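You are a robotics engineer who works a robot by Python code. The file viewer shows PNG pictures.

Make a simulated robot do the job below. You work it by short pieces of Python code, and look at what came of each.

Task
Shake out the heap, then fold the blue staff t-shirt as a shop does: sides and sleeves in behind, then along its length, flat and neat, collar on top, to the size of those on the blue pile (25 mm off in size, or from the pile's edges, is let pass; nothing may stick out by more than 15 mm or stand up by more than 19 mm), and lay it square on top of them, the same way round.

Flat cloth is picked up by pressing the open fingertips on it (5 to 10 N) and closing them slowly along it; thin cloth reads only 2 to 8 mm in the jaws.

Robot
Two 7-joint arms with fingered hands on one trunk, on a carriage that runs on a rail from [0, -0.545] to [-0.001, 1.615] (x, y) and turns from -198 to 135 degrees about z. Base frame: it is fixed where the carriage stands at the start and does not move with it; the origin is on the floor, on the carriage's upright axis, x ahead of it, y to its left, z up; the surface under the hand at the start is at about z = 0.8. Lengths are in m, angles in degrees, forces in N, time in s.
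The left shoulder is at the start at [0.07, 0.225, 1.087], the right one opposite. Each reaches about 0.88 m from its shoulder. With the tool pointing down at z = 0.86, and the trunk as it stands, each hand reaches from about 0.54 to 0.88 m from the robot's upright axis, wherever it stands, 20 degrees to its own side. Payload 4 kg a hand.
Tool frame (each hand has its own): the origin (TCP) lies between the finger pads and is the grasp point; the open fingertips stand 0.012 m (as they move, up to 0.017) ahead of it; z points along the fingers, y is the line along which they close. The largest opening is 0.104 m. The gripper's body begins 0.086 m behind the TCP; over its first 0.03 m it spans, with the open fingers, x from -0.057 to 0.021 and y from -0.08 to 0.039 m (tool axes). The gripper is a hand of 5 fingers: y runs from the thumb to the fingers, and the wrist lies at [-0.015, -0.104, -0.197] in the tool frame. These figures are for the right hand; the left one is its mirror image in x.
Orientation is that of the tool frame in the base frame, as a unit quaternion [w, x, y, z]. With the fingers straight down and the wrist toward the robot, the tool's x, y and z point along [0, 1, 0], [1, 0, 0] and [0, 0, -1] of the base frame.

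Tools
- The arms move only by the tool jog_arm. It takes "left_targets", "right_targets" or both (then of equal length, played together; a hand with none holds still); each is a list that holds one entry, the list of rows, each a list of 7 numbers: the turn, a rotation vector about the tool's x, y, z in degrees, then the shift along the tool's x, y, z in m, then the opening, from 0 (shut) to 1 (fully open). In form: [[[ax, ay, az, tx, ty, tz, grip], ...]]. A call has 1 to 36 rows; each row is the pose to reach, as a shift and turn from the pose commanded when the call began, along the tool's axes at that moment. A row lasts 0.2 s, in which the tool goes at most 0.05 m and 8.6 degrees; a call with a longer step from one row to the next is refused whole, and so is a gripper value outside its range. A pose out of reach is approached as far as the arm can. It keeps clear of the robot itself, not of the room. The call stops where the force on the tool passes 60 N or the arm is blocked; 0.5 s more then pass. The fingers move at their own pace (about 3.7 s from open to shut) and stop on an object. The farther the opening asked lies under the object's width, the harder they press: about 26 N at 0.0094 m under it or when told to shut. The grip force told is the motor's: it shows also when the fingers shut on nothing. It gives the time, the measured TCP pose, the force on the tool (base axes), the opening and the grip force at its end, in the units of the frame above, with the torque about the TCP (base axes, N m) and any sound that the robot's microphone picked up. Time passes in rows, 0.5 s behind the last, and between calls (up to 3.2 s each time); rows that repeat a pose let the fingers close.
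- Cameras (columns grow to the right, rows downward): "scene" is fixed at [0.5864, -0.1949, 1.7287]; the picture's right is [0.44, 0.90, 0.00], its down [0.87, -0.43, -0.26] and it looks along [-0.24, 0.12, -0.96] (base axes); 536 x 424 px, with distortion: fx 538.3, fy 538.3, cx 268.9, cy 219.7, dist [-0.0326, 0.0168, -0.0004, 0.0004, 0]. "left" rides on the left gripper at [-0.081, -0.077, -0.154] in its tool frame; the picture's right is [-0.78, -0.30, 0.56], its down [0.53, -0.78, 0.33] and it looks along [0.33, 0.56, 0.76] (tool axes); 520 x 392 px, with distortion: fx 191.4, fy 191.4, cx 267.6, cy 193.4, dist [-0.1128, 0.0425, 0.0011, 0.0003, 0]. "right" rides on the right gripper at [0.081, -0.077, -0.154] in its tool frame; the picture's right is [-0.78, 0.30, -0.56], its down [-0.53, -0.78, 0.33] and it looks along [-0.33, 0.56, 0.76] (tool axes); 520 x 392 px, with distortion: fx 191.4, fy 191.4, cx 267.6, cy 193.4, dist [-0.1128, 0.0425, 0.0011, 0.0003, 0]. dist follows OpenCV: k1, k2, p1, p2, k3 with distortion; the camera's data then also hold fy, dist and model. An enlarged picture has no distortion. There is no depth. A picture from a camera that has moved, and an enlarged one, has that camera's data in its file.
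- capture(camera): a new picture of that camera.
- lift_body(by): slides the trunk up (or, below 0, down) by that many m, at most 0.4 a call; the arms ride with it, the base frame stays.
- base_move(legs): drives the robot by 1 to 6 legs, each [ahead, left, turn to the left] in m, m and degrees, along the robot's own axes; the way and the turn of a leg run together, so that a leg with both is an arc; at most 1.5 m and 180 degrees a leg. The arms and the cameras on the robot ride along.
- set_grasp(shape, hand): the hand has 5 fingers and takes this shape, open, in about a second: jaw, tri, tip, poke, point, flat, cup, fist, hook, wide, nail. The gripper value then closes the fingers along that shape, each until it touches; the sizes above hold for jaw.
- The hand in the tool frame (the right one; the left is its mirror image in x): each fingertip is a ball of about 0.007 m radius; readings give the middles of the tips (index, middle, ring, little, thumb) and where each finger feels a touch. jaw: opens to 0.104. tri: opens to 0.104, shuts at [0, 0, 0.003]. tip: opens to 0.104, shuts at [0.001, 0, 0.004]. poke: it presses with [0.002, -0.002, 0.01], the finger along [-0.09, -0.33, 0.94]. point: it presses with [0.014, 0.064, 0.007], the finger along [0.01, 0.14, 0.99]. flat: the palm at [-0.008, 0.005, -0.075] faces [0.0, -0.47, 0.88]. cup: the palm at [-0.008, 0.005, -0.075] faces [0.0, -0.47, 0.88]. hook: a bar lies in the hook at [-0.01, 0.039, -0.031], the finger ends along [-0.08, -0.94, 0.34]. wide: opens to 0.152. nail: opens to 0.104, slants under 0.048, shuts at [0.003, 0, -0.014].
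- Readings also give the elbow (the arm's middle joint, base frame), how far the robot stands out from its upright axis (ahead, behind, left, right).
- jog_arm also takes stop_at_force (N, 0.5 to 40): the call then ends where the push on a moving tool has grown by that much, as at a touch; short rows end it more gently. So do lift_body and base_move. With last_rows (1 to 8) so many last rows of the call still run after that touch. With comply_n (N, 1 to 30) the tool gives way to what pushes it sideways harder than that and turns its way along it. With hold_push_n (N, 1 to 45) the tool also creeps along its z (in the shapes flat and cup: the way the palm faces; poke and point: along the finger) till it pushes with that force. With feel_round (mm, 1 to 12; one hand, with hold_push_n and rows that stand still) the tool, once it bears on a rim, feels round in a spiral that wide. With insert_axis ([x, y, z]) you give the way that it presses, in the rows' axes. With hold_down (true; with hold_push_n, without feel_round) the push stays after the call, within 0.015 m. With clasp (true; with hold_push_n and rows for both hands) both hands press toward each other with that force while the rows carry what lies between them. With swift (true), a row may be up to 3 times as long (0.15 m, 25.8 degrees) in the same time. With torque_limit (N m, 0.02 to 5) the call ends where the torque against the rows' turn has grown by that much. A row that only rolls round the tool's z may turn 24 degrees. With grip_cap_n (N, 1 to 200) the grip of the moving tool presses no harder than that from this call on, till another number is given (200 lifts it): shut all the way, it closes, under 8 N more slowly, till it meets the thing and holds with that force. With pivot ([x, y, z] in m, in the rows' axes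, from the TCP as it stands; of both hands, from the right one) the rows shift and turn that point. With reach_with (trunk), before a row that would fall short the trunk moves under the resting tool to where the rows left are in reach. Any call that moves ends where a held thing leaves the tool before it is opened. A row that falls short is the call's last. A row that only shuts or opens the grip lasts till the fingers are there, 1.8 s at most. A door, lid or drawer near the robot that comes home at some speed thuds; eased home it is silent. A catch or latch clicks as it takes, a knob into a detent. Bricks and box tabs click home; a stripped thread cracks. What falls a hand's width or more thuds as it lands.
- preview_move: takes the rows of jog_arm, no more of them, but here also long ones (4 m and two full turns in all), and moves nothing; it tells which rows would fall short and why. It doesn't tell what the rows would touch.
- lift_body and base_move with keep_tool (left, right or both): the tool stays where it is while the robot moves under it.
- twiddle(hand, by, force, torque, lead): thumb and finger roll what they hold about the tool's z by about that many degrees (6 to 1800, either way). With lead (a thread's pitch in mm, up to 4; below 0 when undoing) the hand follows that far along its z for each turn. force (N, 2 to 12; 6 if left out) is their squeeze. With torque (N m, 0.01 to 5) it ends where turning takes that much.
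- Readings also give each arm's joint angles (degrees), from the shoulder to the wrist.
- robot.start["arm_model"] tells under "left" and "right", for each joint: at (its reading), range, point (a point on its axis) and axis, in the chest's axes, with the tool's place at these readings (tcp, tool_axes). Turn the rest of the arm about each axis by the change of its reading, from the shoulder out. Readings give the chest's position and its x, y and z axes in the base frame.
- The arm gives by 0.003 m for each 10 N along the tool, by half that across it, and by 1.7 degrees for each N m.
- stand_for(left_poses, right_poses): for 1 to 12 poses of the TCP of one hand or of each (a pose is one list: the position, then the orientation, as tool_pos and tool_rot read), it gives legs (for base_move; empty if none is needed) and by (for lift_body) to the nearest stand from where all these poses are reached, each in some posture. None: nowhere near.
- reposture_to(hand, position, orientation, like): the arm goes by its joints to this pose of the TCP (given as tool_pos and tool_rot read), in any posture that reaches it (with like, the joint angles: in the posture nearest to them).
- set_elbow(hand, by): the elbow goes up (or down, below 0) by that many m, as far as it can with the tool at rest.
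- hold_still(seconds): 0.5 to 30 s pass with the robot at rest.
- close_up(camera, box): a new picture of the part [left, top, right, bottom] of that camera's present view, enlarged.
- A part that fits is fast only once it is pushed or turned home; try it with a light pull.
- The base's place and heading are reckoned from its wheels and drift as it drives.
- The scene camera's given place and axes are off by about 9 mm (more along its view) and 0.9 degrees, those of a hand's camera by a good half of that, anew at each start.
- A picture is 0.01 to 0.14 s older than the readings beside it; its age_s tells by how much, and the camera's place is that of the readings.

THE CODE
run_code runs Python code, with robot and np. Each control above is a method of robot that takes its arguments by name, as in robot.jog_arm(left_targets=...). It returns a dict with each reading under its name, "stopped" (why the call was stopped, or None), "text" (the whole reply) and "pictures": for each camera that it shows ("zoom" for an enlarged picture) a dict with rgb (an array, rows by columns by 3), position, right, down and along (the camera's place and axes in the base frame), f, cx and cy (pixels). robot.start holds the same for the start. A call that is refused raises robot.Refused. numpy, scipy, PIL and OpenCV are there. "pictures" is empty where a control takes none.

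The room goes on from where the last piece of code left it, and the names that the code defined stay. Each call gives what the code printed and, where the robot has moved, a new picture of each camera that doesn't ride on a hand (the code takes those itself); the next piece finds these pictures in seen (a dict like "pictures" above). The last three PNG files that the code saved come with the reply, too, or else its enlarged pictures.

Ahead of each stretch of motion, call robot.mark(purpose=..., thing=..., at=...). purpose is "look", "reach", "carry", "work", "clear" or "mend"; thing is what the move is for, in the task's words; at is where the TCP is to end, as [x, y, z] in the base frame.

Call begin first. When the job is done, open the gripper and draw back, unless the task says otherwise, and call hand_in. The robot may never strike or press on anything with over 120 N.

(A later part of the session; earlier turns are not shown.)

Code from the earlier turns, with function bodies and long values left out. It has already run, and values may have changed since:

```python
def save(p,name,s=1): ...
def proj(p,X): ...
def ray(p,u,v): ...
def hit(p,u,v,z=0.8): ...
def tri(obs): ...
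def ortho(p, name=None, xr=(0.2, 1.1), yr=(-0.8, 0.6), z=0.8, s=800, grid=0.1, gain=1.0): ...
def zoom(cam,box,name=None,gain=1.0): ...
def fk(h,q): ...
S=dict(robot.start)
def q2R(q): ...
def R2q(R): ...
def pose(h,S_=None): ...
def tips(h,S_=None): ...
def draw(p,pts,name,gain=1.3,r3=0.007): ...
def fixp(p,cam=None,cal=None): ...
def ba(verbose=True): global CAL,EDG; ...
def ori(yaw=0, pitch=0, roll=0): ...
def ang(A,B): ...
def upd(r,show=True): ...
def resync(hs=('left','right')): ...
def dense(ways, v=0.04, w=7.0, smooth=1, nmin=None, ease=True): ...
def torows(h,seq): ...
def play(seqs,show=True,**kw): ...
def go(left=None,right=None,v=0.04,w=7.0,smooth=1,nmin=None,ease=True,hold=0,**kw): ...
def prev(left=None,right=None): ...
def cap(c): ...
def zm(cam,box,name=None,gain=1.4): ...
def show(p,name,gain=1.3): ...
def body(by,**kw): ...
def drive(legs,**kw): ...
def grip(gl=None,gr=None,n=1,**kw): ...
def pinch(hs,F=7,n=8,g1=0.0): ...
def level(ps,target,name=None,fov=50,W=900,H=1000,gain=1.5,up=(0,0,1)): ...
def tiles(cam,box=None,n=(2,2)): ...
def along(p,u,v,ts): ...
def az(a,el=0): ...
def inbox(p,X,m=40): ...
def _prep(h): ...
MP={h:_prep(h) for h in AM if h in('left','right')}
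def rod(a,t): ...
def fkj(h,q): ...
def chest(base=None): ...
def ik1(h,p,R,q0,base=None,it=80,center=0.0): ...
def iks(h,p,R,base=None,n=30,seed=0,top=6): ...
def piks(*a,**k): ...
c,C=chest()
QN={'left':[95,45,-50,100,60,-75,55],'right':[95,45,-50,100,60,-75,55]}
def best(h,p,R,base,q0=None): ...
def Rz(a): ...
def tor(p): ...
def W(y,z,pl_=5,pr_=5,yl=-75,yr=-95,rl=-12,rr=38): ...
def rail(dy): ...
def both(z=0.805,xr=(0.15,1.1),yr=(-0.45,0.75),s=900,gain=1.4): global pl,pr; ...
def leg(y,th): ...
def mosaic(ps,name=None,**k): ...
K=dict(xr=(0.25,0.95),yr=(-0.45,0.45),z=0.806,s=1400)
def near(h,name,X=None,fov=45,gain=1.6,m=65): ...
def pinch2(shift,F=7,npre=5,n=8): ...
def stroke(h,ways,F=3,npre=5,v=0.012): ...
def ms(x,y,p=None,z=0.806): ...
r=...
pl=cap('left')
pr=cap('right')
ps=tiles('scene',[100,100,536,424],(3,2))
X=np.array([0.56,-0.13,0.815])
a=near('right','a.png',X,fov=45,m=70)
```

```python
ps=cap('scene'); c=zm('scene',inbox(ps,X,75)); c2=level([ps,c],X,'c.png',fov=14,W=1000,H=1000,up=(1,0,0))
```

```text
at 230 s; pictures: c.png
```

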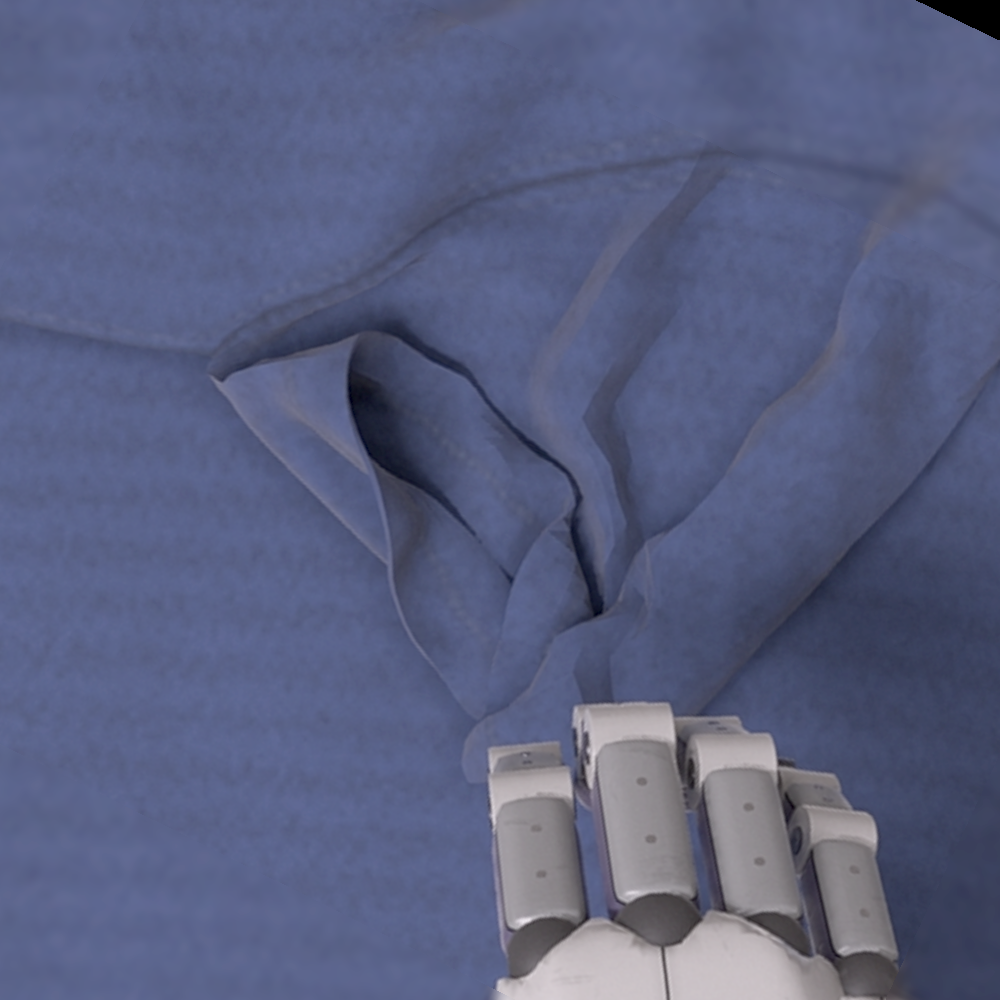

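```python
for nm,(u1,v1),(u2,v2) in [('armpit',(297,325),(210,368)),('corner',(388,256),(358,335)),('tip',(503,520),(468,765)),('mid',(550,372),(577,490)),('hemcross',(440,432),(388,565))]:
    print(nm,tri([(a,u1,v1),(c2,u2,v2)]))
print(QN)
```

```text
armpit (array([ 0.59043344, -0.06311545,  0.81754196]), [np.float64(0.00011145513044192463), np.float64(0.00011145513044193339)])
corner (array([ 0.59782029, -0.09830755,  0.83823323]), [np.float64(0.0014422277181799935), np.float64(0.0014422277181800555)])
tip (array([ 0.49928954, -0.12290155,  0.82065405]), [np.float64(0.00017565618851281576), np.float64(0.0001756561885128602)])
mid (array([ 0.56228464, -0.14746944,  0.81156015]), [np.float64(0.00010657271047119238), np.float64(0.00010657271047110783)])
hemcross (array([ 0.54427642, -0.10581981,  0.80841955]), [np.float64(0.0025009238932358325), np.float64(0.002500923893235842)])
{'left': [95, 45, -50, 100, 60, -75, 55], 'right': [95, 45, -50, 100, 60, -75, 55]}
at 230 s; pictures: none, as the robot has not moved
```

```python
Pc=np.array([0.591,-0.093,0.832])
prev(right=[(Pc+[0,0,0.04],ori(-38,5),.45),(Pc,ori(-38,5),.45),(np.array([0.572,-0.066,0.846]),ori(-38,15),0),(np.array([0.556,-0.045,0.832]),ori(-38,28),0)])
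base=(0.075,-0.9,1.107); q=S['right_joint angles']
for p,R in [(Pc,ori(-38,5)),(Pc,ori(-25,10)),(np.array([0.556,-0.045,0.832]),ori(-38,28)),(np.array([0.556,-0.045,0.832]),ori(-25,28))]:
    print(best('right',p,R,base,q))
print(MP['right'][5])
```

```text
every row is in reach
right fingertips at the last pose, as now bent (base frame): [[0.578, -0.054, 0.841], [0.568, -0.067, 0.841], [0.557, -0.08, 0.845], [0.544, -0.09, 0.856], [0.538, -0.031, 0.818]]
(np.float64(17.484682350451365), array([ 79.66796089,  32.50713878, -91.90345254, 102.29138951,
        39.80023482, -97.51531765, 106.72985112]), array([ 0.35638785, -0.32150524,  1.05297049]))
(np.float64(21.760464764770276), array([ 71.25639602,  36.78538377, -84.35206185, 108.39777033,
        27.16798676, -93.23953524,  93.96328515]), array([ 0.33328934, -0.34295156,  1.01750666]))
(np.float64(1.5293365678833766), array([  37.64495815,   13.73156828,  -58.89590437,  107.78819317,
        -29.25151801, -113.47066343,   75.08811131]), array([ 0.27781903, -0.21847982,  0.84852781]))
(np.float64(9.427894615014367), array([  42.72978285,   24.04123226,  -66.25078555,  114.97146403,
        -17.32305072, -105.57210538,   78.8204671 ]), array([ 0.2861962 , -0.27634402,  0.87886104]))
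[[ -66.  170.]
 [ -23.  147.]
 [-147.  147.]
 [   2.  144.]
 [-164.  164.]
 [-115.  115.]
 [-172.  172.]]
at 230 s; pictures: scene
```

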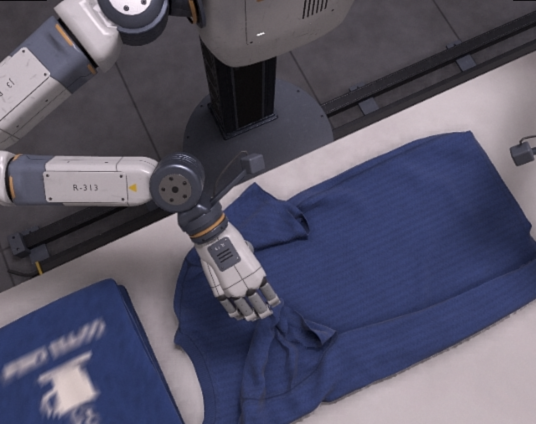

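```python
robot.mark(purpose='mend',thing='curled corner of the far sleeve',at=[0.592,-0.094,0.832])
Pc=np.array([0.592,-0.094,0.832])
r=go(right=[(Pc+[-0.02,-0.005,0.055],ori(-25,5),.48),(Pc+[0,0,0.025],ori(-28,3),.48),(Pc,ori(-28,3),.48)],v=0.03)
a=near('right','a.png',Pc,fov=40,m=65)
print(tips('right'))
```

```text
t 232.4 stopped None base [0.0017, 0.0751, -0.9] chest z 1.1065
  left [0.5993, 0.3351, 0.8996] F [0.4, 0.1, 0.1] gap 0.0367 gf 0.0 q [83.5, 63.2, -87.5, 113.7, 45.5, -61.4, 62.9]
  right [0.5917, -0.0923, 0.8327] F [0.3, 0.1, 0.0] gap 0.0494 gf 0.0 q [71.1, 35.6, -80.3, 104.5, 35.0, -94.1, 91.9]
[[ 0.62274862 -0.10251697  0.83057008]
 [ 0.61615494 -0.11734651  0.83011381]
 [ 0.60726477 -0.13214174  0.83455295]
 [ 0.60061768 -0.14579002  0.84578864]
 [ 0.56209482 -0.07703281  0.82810149]]
at 232 s; pictures: scene, a.png
```

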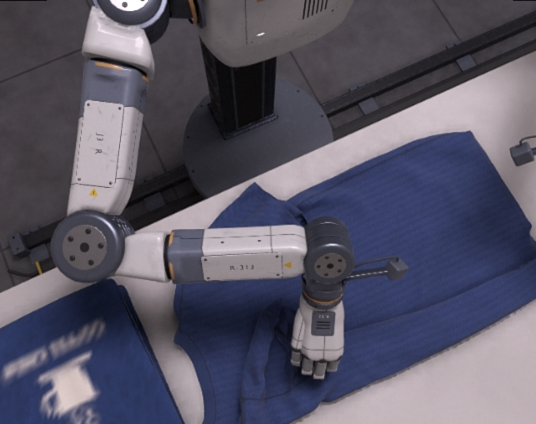

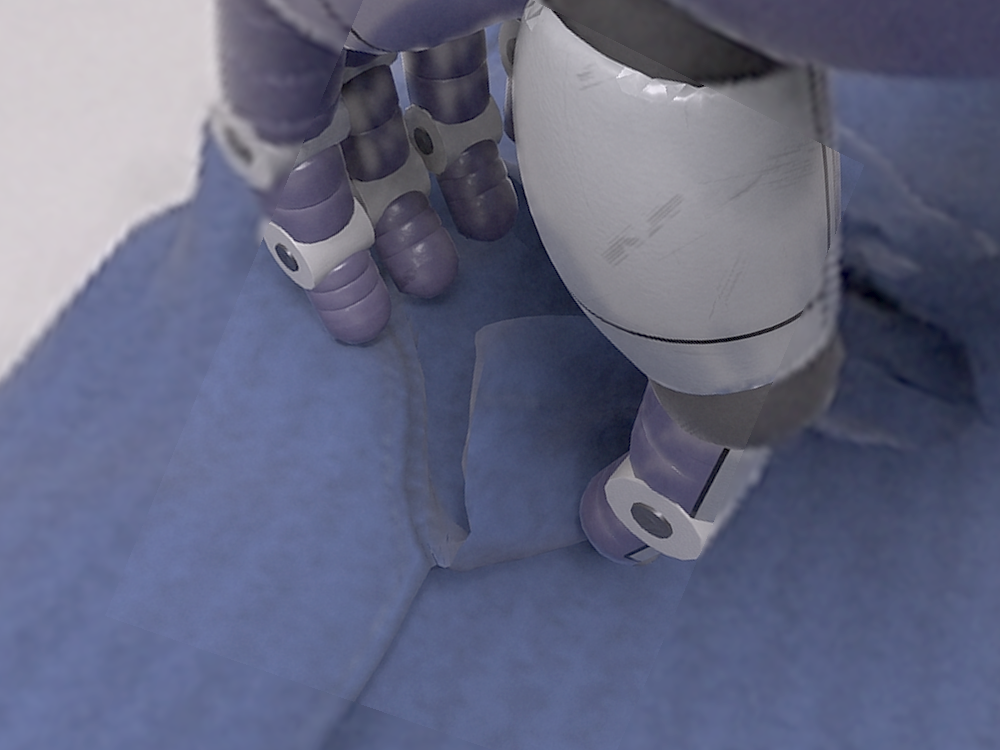

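```python
robot.mark(purpose='mend',thing='curled corner of the far sleeve',at=[0.583,-0.088,0.828])
r=go(right=[(np.array([0.591,-0.093,0.828]),ori(-28,3),.40),(np.array([0.583,-0.088,0.828]),ori(-28,3),0)],v=0.01,ease=False,hold=3)
a=near('right','a.png',None,fov=40,m=65)
print(S['right_fingertips'])
```

```text
t 234.9 stopped None base [0.0017, 0.075, -0.9] chest z 1.1065
  left [0.5993, 0.335, 0.8997] F [0.5, 0.2, -0.1] gap 0.0367 gf 0.2 q [83.5, 63.2, -87.5, 113.7, 45.4, -61.4, 62.9]
  right [0.5823, -0.0865, 0.8289] F [0.0, -0.3, -0.2] gap 0.0 gf 25.8 q [70.4, 35.3, -80.5, 106.1, 34.3, -95.3, 93.3]
[[0.0059, 0.005, 0.0052], [-0.0116, 0.0042, 0.0042], [-0.0283, -0.0012, 0.001], [-0.0429, 0.0019, -0.0121], [0.0002, -0.0063, 0.0043]]
at 235 s; pictures: scene, a.png
```

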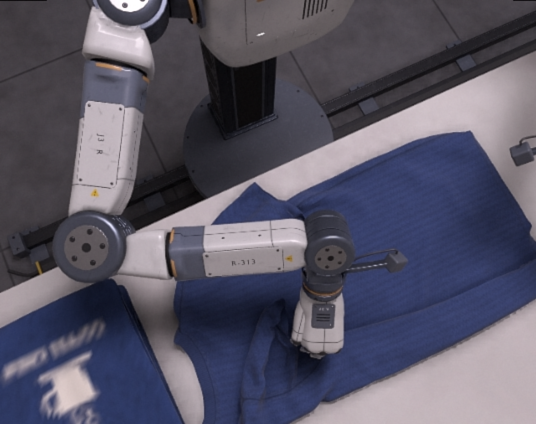

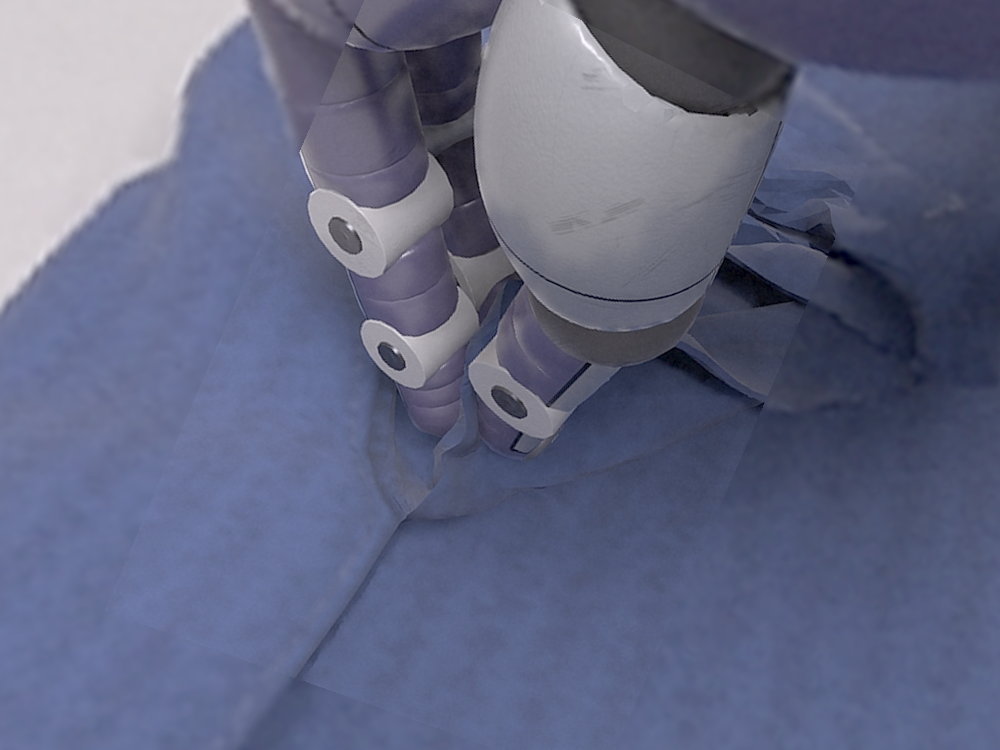

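```python
robot.mark(purpose='mend',thing='curled corner of the far sleeve',at=[0.558,-0.052,0.830])
r=go(right=[(np.array([0.566,-0.074,0.838]),ori(-28,10,-5),0),(np.array([0.558,-0.052,0.831]),ori(-28,18,-12),0)],v=0.012)
a=near('right','a.png',None,fov=45,m=65)
```

```text
t 237.2 stopped None base [0.0017, 0.075, -0.9] chest z 1.107
  left [0.5994, 0.3349, 0.8997] F [0.4, 0.1, -0.1] gap 0.0367 gf 0.1 q [83.4, 63.2, -87.6, 113.7, 45.4, -61.3, 62.9]
  right [0.5578, -0.0509, 0.8317] F [0.4, -0.2, -0.2] gap 0.0 gf 25.8 q [72.7, 22.1, -91.5, 105.5, 22.4, -114.5, 99.1]
at 237 s; pictures: scene, a.png
```

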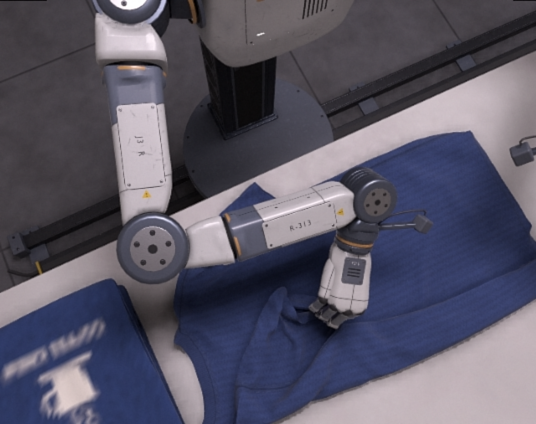

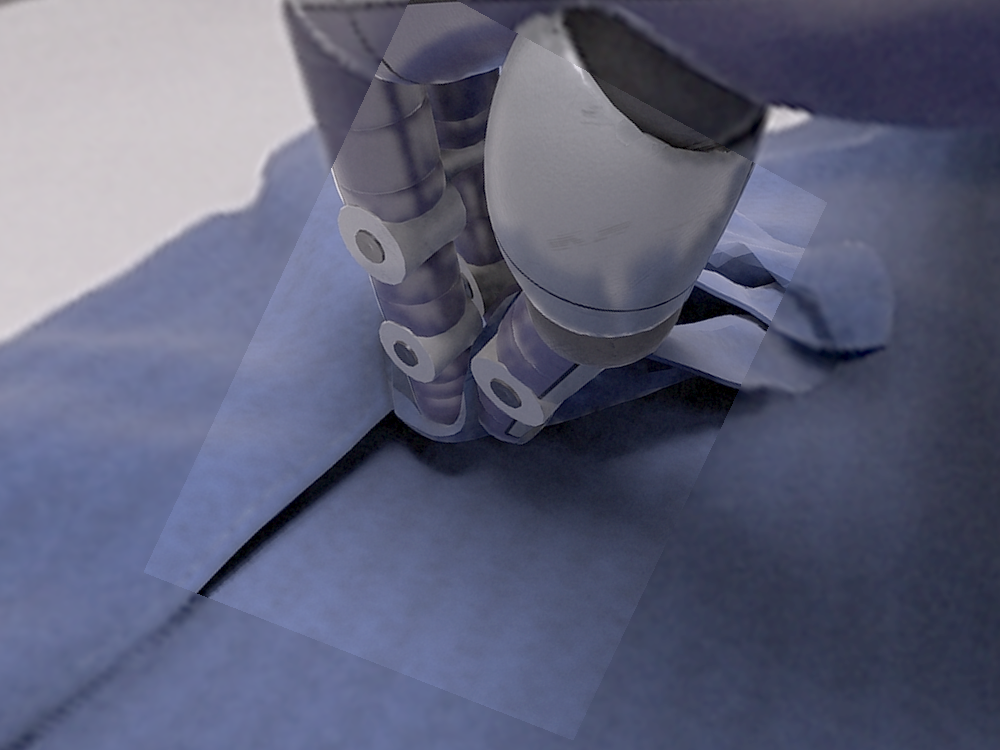

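```python
robot.mark(purpose='clear',thing='far sleeve',at=[0.47,-0.09,0.93])
r=grip(gr=.22,n=2)
r=go(right=[(np.array([0.545,-0.042,0.852]),ori(-25,16,-10),.3),(np.array([0.50,-0.06,0.90]),ori(-10,5,0),.32)],v=0.025)
if r['stopped']: print(r['stopped'])
a=near('right','a.png',np.array([0.55,-0.11,0.815]),fov=50,m=70)
```

```text
t 238.5 stopped None base [0.0017, 0.075, -0.9] chest z 1.107
  left [0.5993, 0.3351, 0.8997] F [0.2, 0.2, -0.1] gap 0.0367 gf 0.0 q [83.4, 63.2, -87.6, 113.7, 45.4, -61.3, 62.9]
  right [0.5577, -0.0505, 0.8317] F [0.3, 0.2, -0.2] gap 0.0255 gf 0.1 q [72.7, 22.1, -91.4, 105.5, 22.4, -114.5, 99.1]
t 240.3 stopped None base [0.0017, 0.0751, -0.9] chest z 1.1066
  left [0.5992, 0.335, 0.8998] F [0.3, 0.3, -0.2] gap 0.0367 gf 0.0 q [83.5, 63.2, -87.5, 113.7, 45.4, -61.3, 62.9]
  right [0.4992, -0.0593, 0.901] F [0.3, 0.1, 0.1] gap 0.0346 gf 0.2 q [75.2, 41.1, -77.6, 127.9, 40.0, -99.1, 87.2]
at 240 s; pictures: scene, a.png
```

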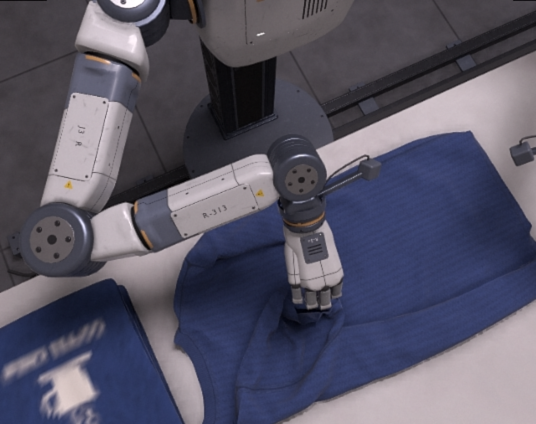

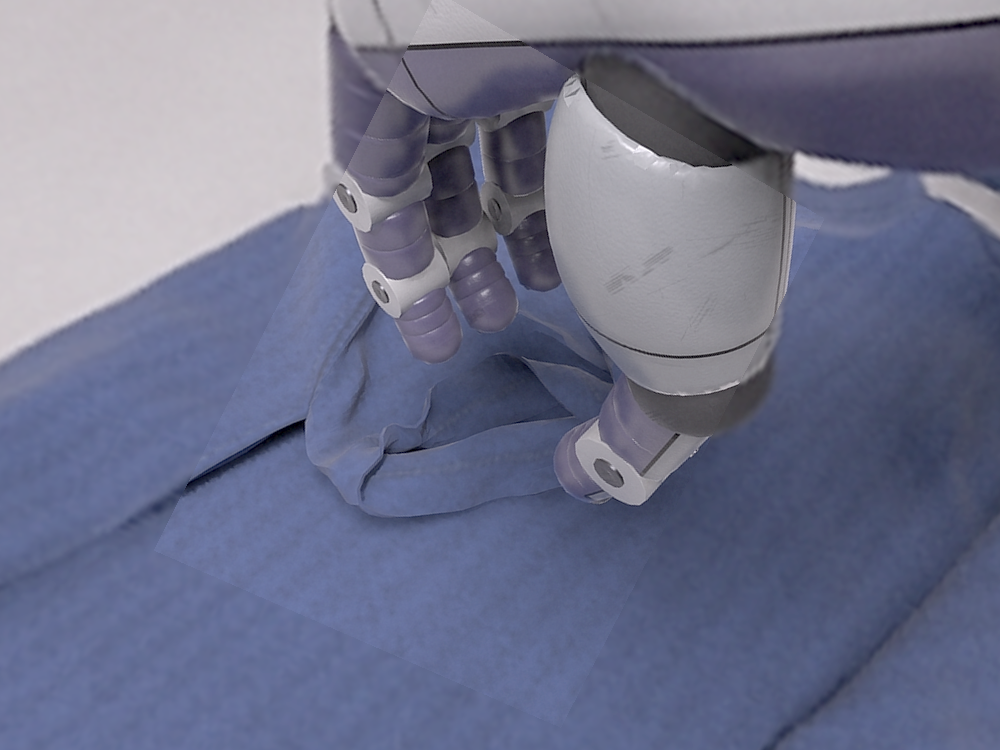

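```python
X=np.array([0.55,-0.11,0.815])
ps=cap('scene'); c=zm('scene',inbox(ps,X,75)); c2=level([ps,c],X,'c.png',fov=14,W=1000,H=1000,up=(1,0,0))
pl=cap('left'); show(pl,'l.png',1.5)
for by in (0.075,0.10,0.13):
  for cz in (1.15,1.2,1.25,1.3,1.35):
    base=(by,-0.9,cz); out=[]
    for h,p,R in [('right',(0.30,-0.085,0.815),ori(0,0)),('right',(0.30,-0.085,0.815),ori(0,-15)),('right',(0.30,-0.085,0.815),ori(30,0)),('left',(0.365,0.325,0.815),ori(0,0)),('left',(0.365,0.325,0.815),ori(0,-15))]:
        out.append(round(float(best(h,np.array(p),R,base,QN[h])[0]),0))
    print(by,cz,out)
```

```text
0.075 1.15 [-1.0, -1.0, -1.0, -1.0, 5.0]
0.075 1.2 [-1.0, 2.0, -1.0, 5.0, 10.0]
0.075 1.25 [6.0, 9.0, 7.0, 12.0, 16.0]
0.075 1.3 [15.0, 17.0, 16.0, 20.0, 24.0]
0.075 1.35 [24.0, 25.0, 25.0, 29.0, 32.0]
0.1 1.15 [-1.0, -1.0, -1.0, -1.0, 5.0]
0.1 1.2 [-1.0, 1.0, -1.0, 4.0, 10.0]
0.1 1.25 [5.0, 8.0, 8.0, 11.0, 16.0]
0.1 1.3 [14.0, 16.0, 16.0, 20.0, 23.0]
0.1 1.35 [23.0, 25.0, 25.0, 29.0, 31.0]
0.13 1.15 [-1.0, -1.0, -1.0, -1.0, 5.0]
0.13 1.2 [-1.0, 1.0, 1.0, 4.0, 10.0]
0.13 1.25 [5.0, 8.0, 8.0, 11.0, 16.0]
0.13 1.3 [14.0, 16.0, 17.0, 20.0, 23.0]
0.13 1.35 [23.0, 24.0, 26.0, 28.0, 31.0]
at 240 s; pictures: c.png, l.png
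```

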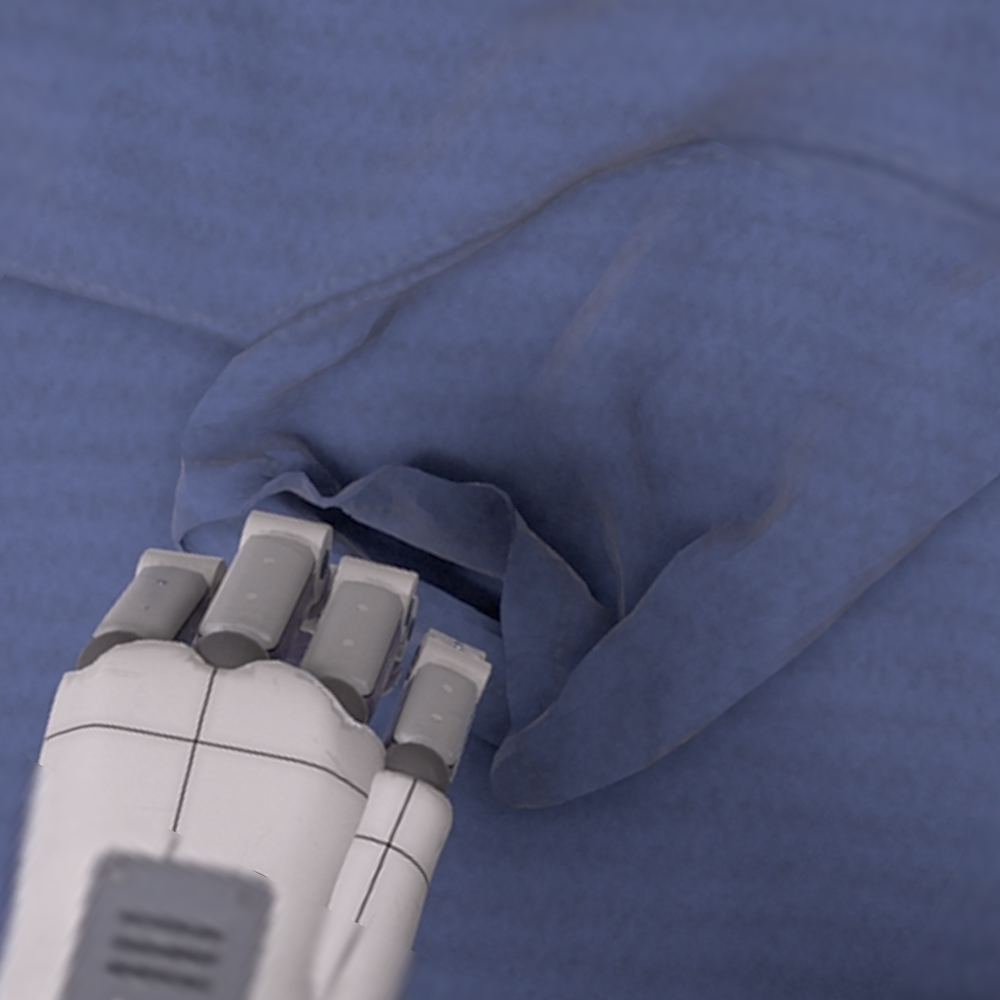

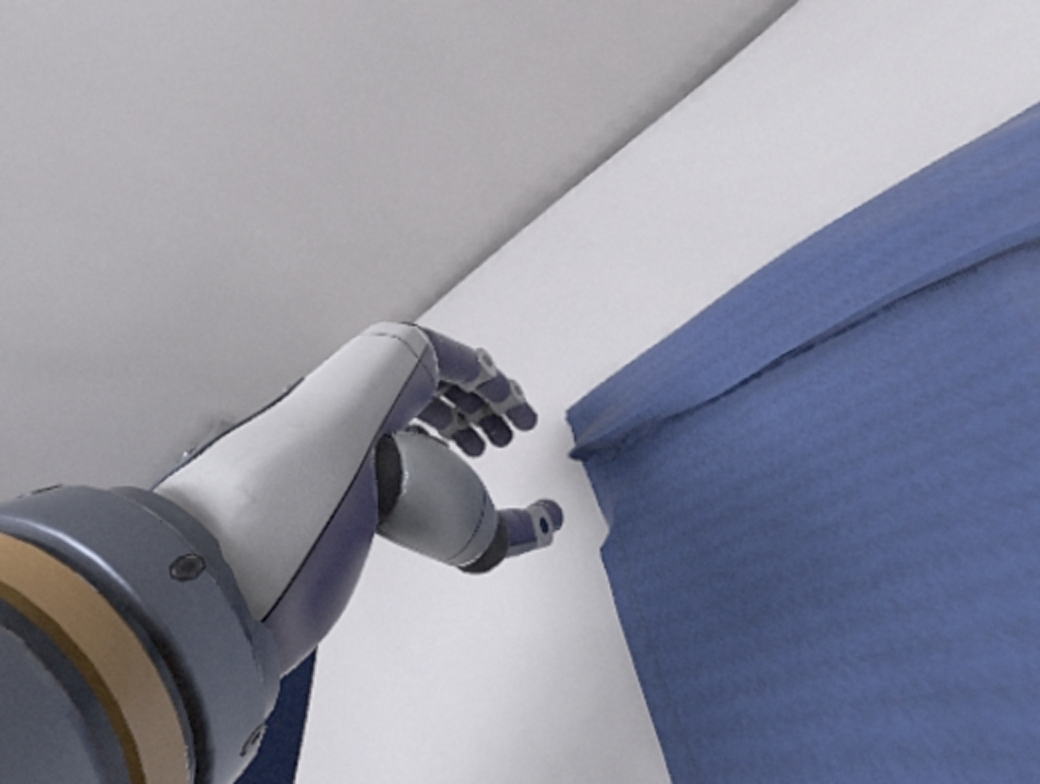

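```python
for nm,(u1,v1),(u2,v2) in [('armpit',(305,418),(238,355)),('top1',(497,354),(500,488)),('top2',(523,360),(517,515)),('top0',(432,388),(400,467)),('dip',(422,440),(335,495)),('c',(358,503),(178,545)),('k',(575,415),(500,620))]:
    print(nm,tri([(a,u1,v1),(c2,u2,v2)]))
for u,v in [(510,790),(620,615),(700,140),(998,215)]: print(hit(c2,u,v,0.82))
```

```text
armpit (array([ 0.58389456, -0.04918194,  0.82055056]), [np.float64(0.0007125494738677948), np.float64(0.0007125494738677248)])
top1 (array([ 0.55281612, -0.11107678,  0.82365495]), [np.float64(0.00033026306148540235), np.float64(0.00033026306148529295)])
top2 (array([ 0.54571969, -0.11547834,  0.82210066]), [np.float64(0.0014052458966777265), np.float64(0.0014052458966777612)])
top0 (array([ 0.55885014, -0.08657357,  0.8222897 ]), [np.float64(0.0015130700174753504), np.float64(0.0015130700174752806)])
dip (array([ 0.55117019, -0.07129877,  0.81455383]), [np.float64(0.00023886561925185563), np.float64(0.00023886561925184742)])
c (array([ 0.54066699, -0.03633927,  0.82961035]), [np.float64(0.001152021201298863), np.float64(0.0011520212012989027)])
k (array([ 0.52009428, -0.11155059,  0.8163249 ]), [np.float64(0.0026339284157943284), np.float64(0.002633928415794263)])
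[ 0.48334429 -0.11281594  0.82      ]
[ 0.52389294 -0.13816317  0.82      ]
[ 0.63247061 -0.15631668  0.82      ]
[ 0.61518719 -0.22383469  0.82      ]
at 240 s; pictures: none, as the robot has not moved
```

```python
robot.mark(purpose='mend',thing='tip of the far sleeve',at=[0.492,-0.124,0.822])
r=go(right=[(np.array([0.490,-0.115,0.875]),ori(15,3),.38),(np.array([0.490,-0.122,0.852]),ori(25,3),.38)],v=0.03)
X=np.array([0.495,-0.12,0.82])
a=near('right','a.png',X,fov=45,m=70)
```

```text
t 242.3 stopped None base [0.0017, 0.0751, -0.9] chest z 1.1078
  left [0.5993, 0.3351, 0.8998] F [0.2, 0.0, -0.1] gap 0.0367 gf 0.1 q [83.3, 63.2, -87.6, 113.7, 45.3, -61.2, 63.0]
  right [0.4897, -0.1213, 0.8527] F [-0.3, 0.2, -0.1] gap 0.0395 gf 0.1 q [69.9, 64.2, -79.7, 126.6, 51.9, -57.3, 43.8]
at 242 s; pictures: scene, a.png
```

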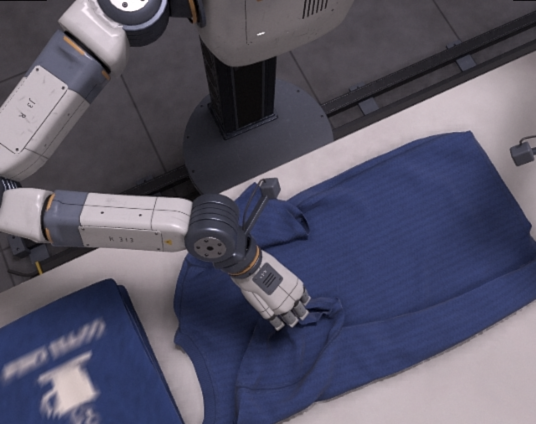

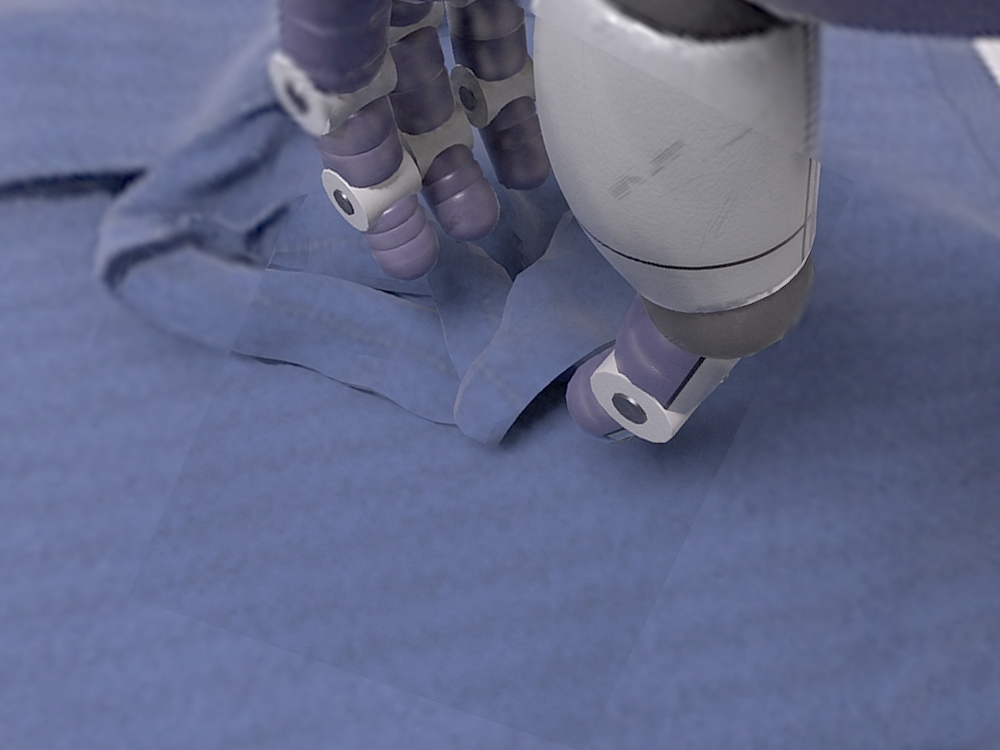

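```python
for nm,(u1,v1),(u2,v2) in [('tipL',(456,410),(492,772)),('tipR',(500,444),(525,805)),('crease',(515,280),(620,618)),('j',(462,380),(510,735)),('k',(437,305),(500,620))]:
    print(nm,tri([(a,u1,v1),(c2,u2,v2)]))
for u,v,z in [(560,380,0.825),(610,345,0.825),(560,380,0.818),(510,435,0.806),(570,385,0.806),(450,425,0.808)]: print(hit(a,u,v,z))
for u,v,z in [(600,792,0.822),(700,735,0.822),(800,655,0.82)]: print(hit(c2,u,v,z))
```

```text
tipL (array([ 0.48776344, -0.10821977,  0.8212914 ]), [np.float64(0.0005834954776996759), np.float64(0.0005834954776996621)])
tipR (array([ 0.47953953, -0.11573088,  0.81604538]), [np.float64(0.00019750899882508508), np.float64(0.0001975089988250369)])
crease (array([ 0.52383363, -0.13520921,  0.81489768]), [np.float64(0.0027675934324077186), np.float64(0.0027675934324076236)])
j (array([ 0.49622499, -0.11199974,  0.8194047 ]), [np.float64(0.0007899078644344507), np.float64(0.0007899078644344546)])
k (array([ 0.52211033, -0.11074957,  0.81592721]), [np.float64(0.0006780330951526816), np.float64(0.0006780330951527158)])
[ 0.48687159 -0.13168139  0.825     ]
[ 0.49275847 -0.14573486  0.825     ]
[ 0.49100256 -0.13344938  0.818     ]
[ 0.4865331  -0.12005032  0.806     ]
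[ 0.49599157 -0.13840832  0.806     ]
[ 0.49208349 -0.10670045  0.808     ]
[ 0.48332686 -0.133752    0.822     ]
[ 0.49665457 -0.15666583  0.822     ]
[ 0.51500801 -0.17937722  0.82      ]
at 242 s; pictures: none, as the robot has not moved
```

```python
R=ori(33,3)
r=go(right=[(np.array([0.490,-0.125,0.835]),R,.33),(np.array([0.490,-0.125,0.823]),R,.33)],v=0.015,ease=False)
r=go(right=[(np.array([0.494,-0.122,0.823]),R,0)],v=0.01,ease=False,hold=3)
a=near('right','a.png',None,fov=45,m=70)
```

```text
t 243.1 stopped None base [0.0017, 0.0751, -0.9] chest z 1.1078
  left [0.5993, 0.3351, 0.8997] F [0.3, 0.1, -0.2] gap 0.0367 gf 0.1 q [83.4, 63.2, -87.6, 113.7, 45.3, -61.2, 63.0]
  right [0.4894, -0.1239, 0.8232] F [0.0, 0.3, 0.2] gap 0.0359 gf 0.0 q [67.3, 65.0, -81.7, 123.1, 54.9, -49.2, 32.6]
t 245.7 stopped None base [0.0017, 0.075, -0.9] chest z 1.1077
  left [0.5993, 0.335, 0.8997] F [0.3, 0.0, -0.2] gap 0.0367 gf 0.1 q [83.4, 63.2, -87.6, 113.7, 45.3, -61.2, 63.0]
  right [0.4939, -0.1212, 0.8234] F [-0.2, 0.3, -0.3] gap 0.006 gf 26.2 q [67.5, 64.1, -81.6, 122.3, 55.0, -49.5, 32.6]
at 246 s; pictures: scene, a.png
```

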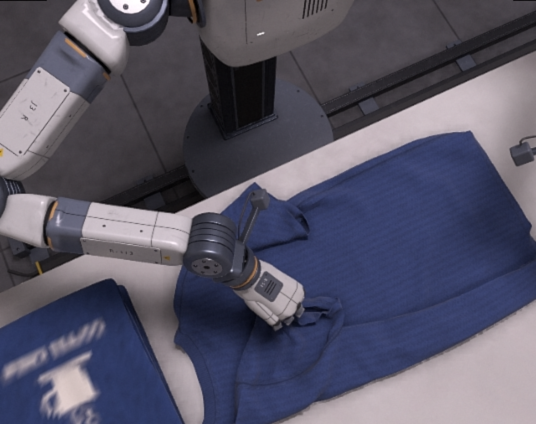

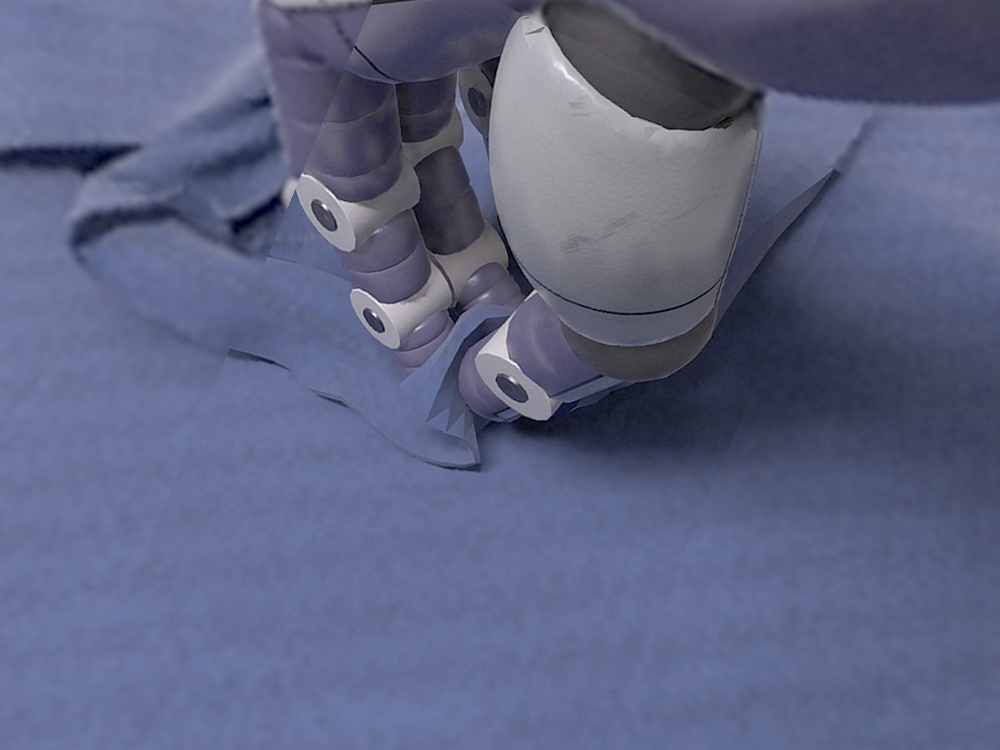

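```python
robot.mark(purpose='mend',thing='tip of the far sleeve',at=[0.470,-0.150,0.829])
r=go(right=[(np.array([0.484,-0.134,0.834]),ori(33,8),0),(np.array([0.470,-0.150,0.829]),ori(33,18),0)],v=0.012)
X=np.array([0.52,-0.11,0.82])
a=near('right','a.png',X,fov=50,m=75)
ps=cap('scene'); c=zm('scene',inbox(ps,X,85)); c2=level([ps,c],X,'c.png',fov=17,W=1000,H=1000,up=(1,0,0))
```

```text
t 247.8 stopped None base [0.0017, 0.0751, -0.9] chest z 1.1077
  left [0.5994, 0.3352, 0.8995] F [0.3, 0.0, 0.0] gap 0.0367 gf 0.0 q [83.3, 63.2, -87.6, 113.7, 45.3, -61.2, 63.0]
  right [0.47, -0.149, 0.8294] F [0.1, 0.2, 0.1] gap 0.0052 gf 25.8 q [56.4, 78.0, -79.3, 129.5, 35.9, -28.2, 42.6]
at 248 s; pictures: scene, a.png, c.png
```

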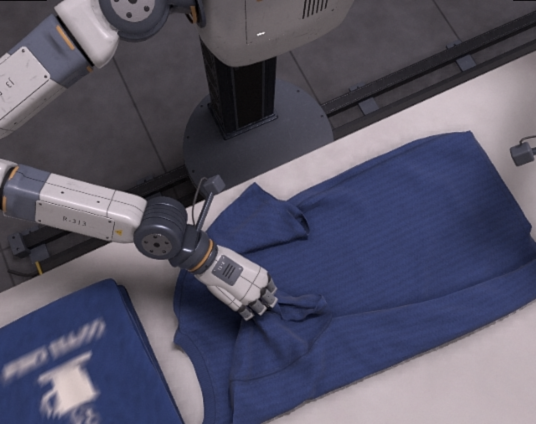

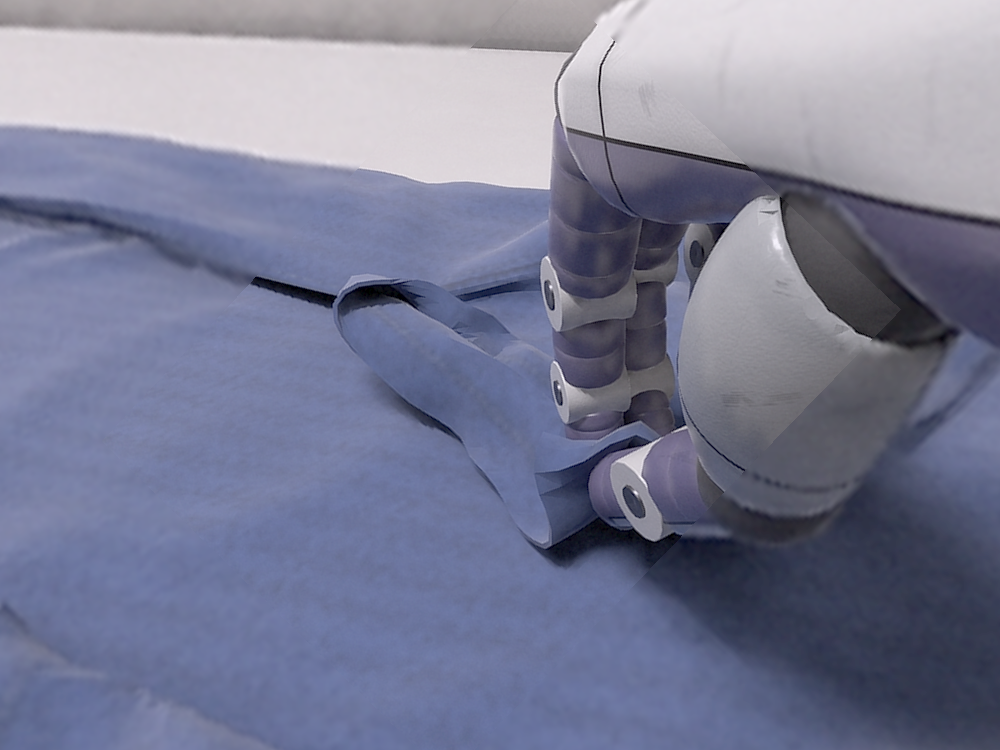

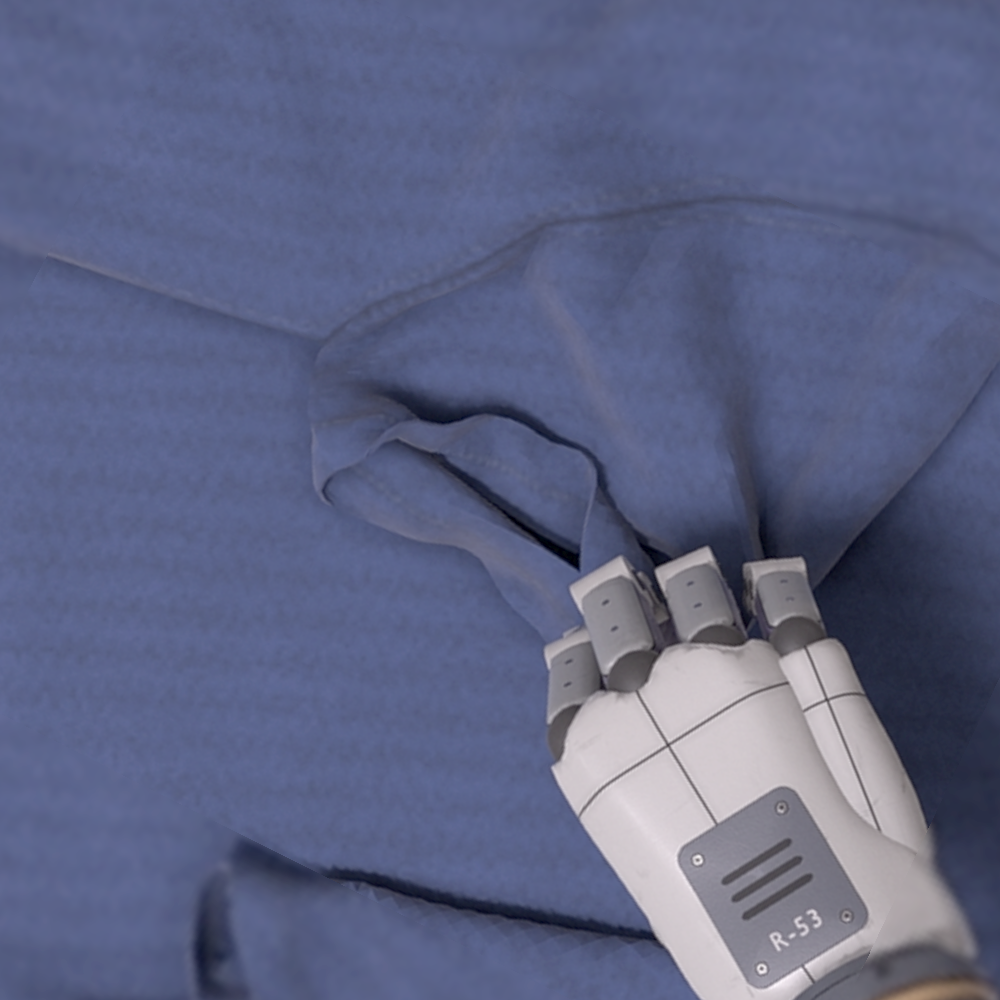

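```python
robot.mark(purpose='clear',thing='far sleeve',at=[0.46,-0.155,1.04])
r=grip(gr=.28,n=2)
r=go(right=[(np.array([0.460,-0.157,0.856]),ori(30,14),.3)],v=0.02)
robot.mark(purpose='reach',thing='near side and sleeve of the t-shirt',at=[0.46,-0.157,1.04])
r=body(0.18)
ps=tiles('scene',[100,100,536,424],(3,2))
mosaic(ps,'m.png',**K)
pl=cap('left'); pr=cap('right')
show(pl,'l.png',1.5); show(pr,'r.png',1.5)
```

```text
t 249.2 stopped None base [0.0017, 0.075, -0.9] chest z 1.1077
  left [0.5993, 0.335, 0.8997] F [0.1, 0.1, 0.0] gap 0.0367 gf 0.0 q [83.4, 63.2, -87.6, 113.7, 45.3, -61.2, 63.0]
  right [0.4694, -0.1492, 0.8293] F [-0.3, 0.4, 0.1] gap 0.0304 gf 0.1 q [56.3, 78.1, -79.3, 129.6, 35.8, -28.1, 42.6]
t 250.1 stopped None base [0.0017, 0.0751, -0.9] chest z 1.1077
  left [0.5996, 0.335, 0.8996] F [0.3, 0.0, 0.0] gap 0.0367 gf 0.2 q [83.3, 63.1, -87.6, 113.7, 45.3, -61.2, 63.0]
  right [0.459, -0.1558, 0.8563] F [0.0, 0.6, -0.1] gap 0.032 gf 0.0 q [60.7, 80.0, -77.6, 133.5, 44.5, -36.4, 40.3]
t 253.2 stopped None base [0.0017, 0.075, -0.9] chest z 1.287
  left [0.5998, 0.3348, 1.0786] F [0.4, 0.5, 0.0] gap 0.0367 gf 0.1 q [84.3, 63.1, -88.8, 113.6, 45.4, -60.9, 63.4]
  right [0.4596, -0.1561, 1.0354] F [0.1, 0.0, 0.2] gap 0.032 gf 0.0 q [62.3, 80.0, -79.2, 133.3, 44.5, -36.1, 40.4]
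at 253 s; pictures: scene, m.png, l.png, r.png
```

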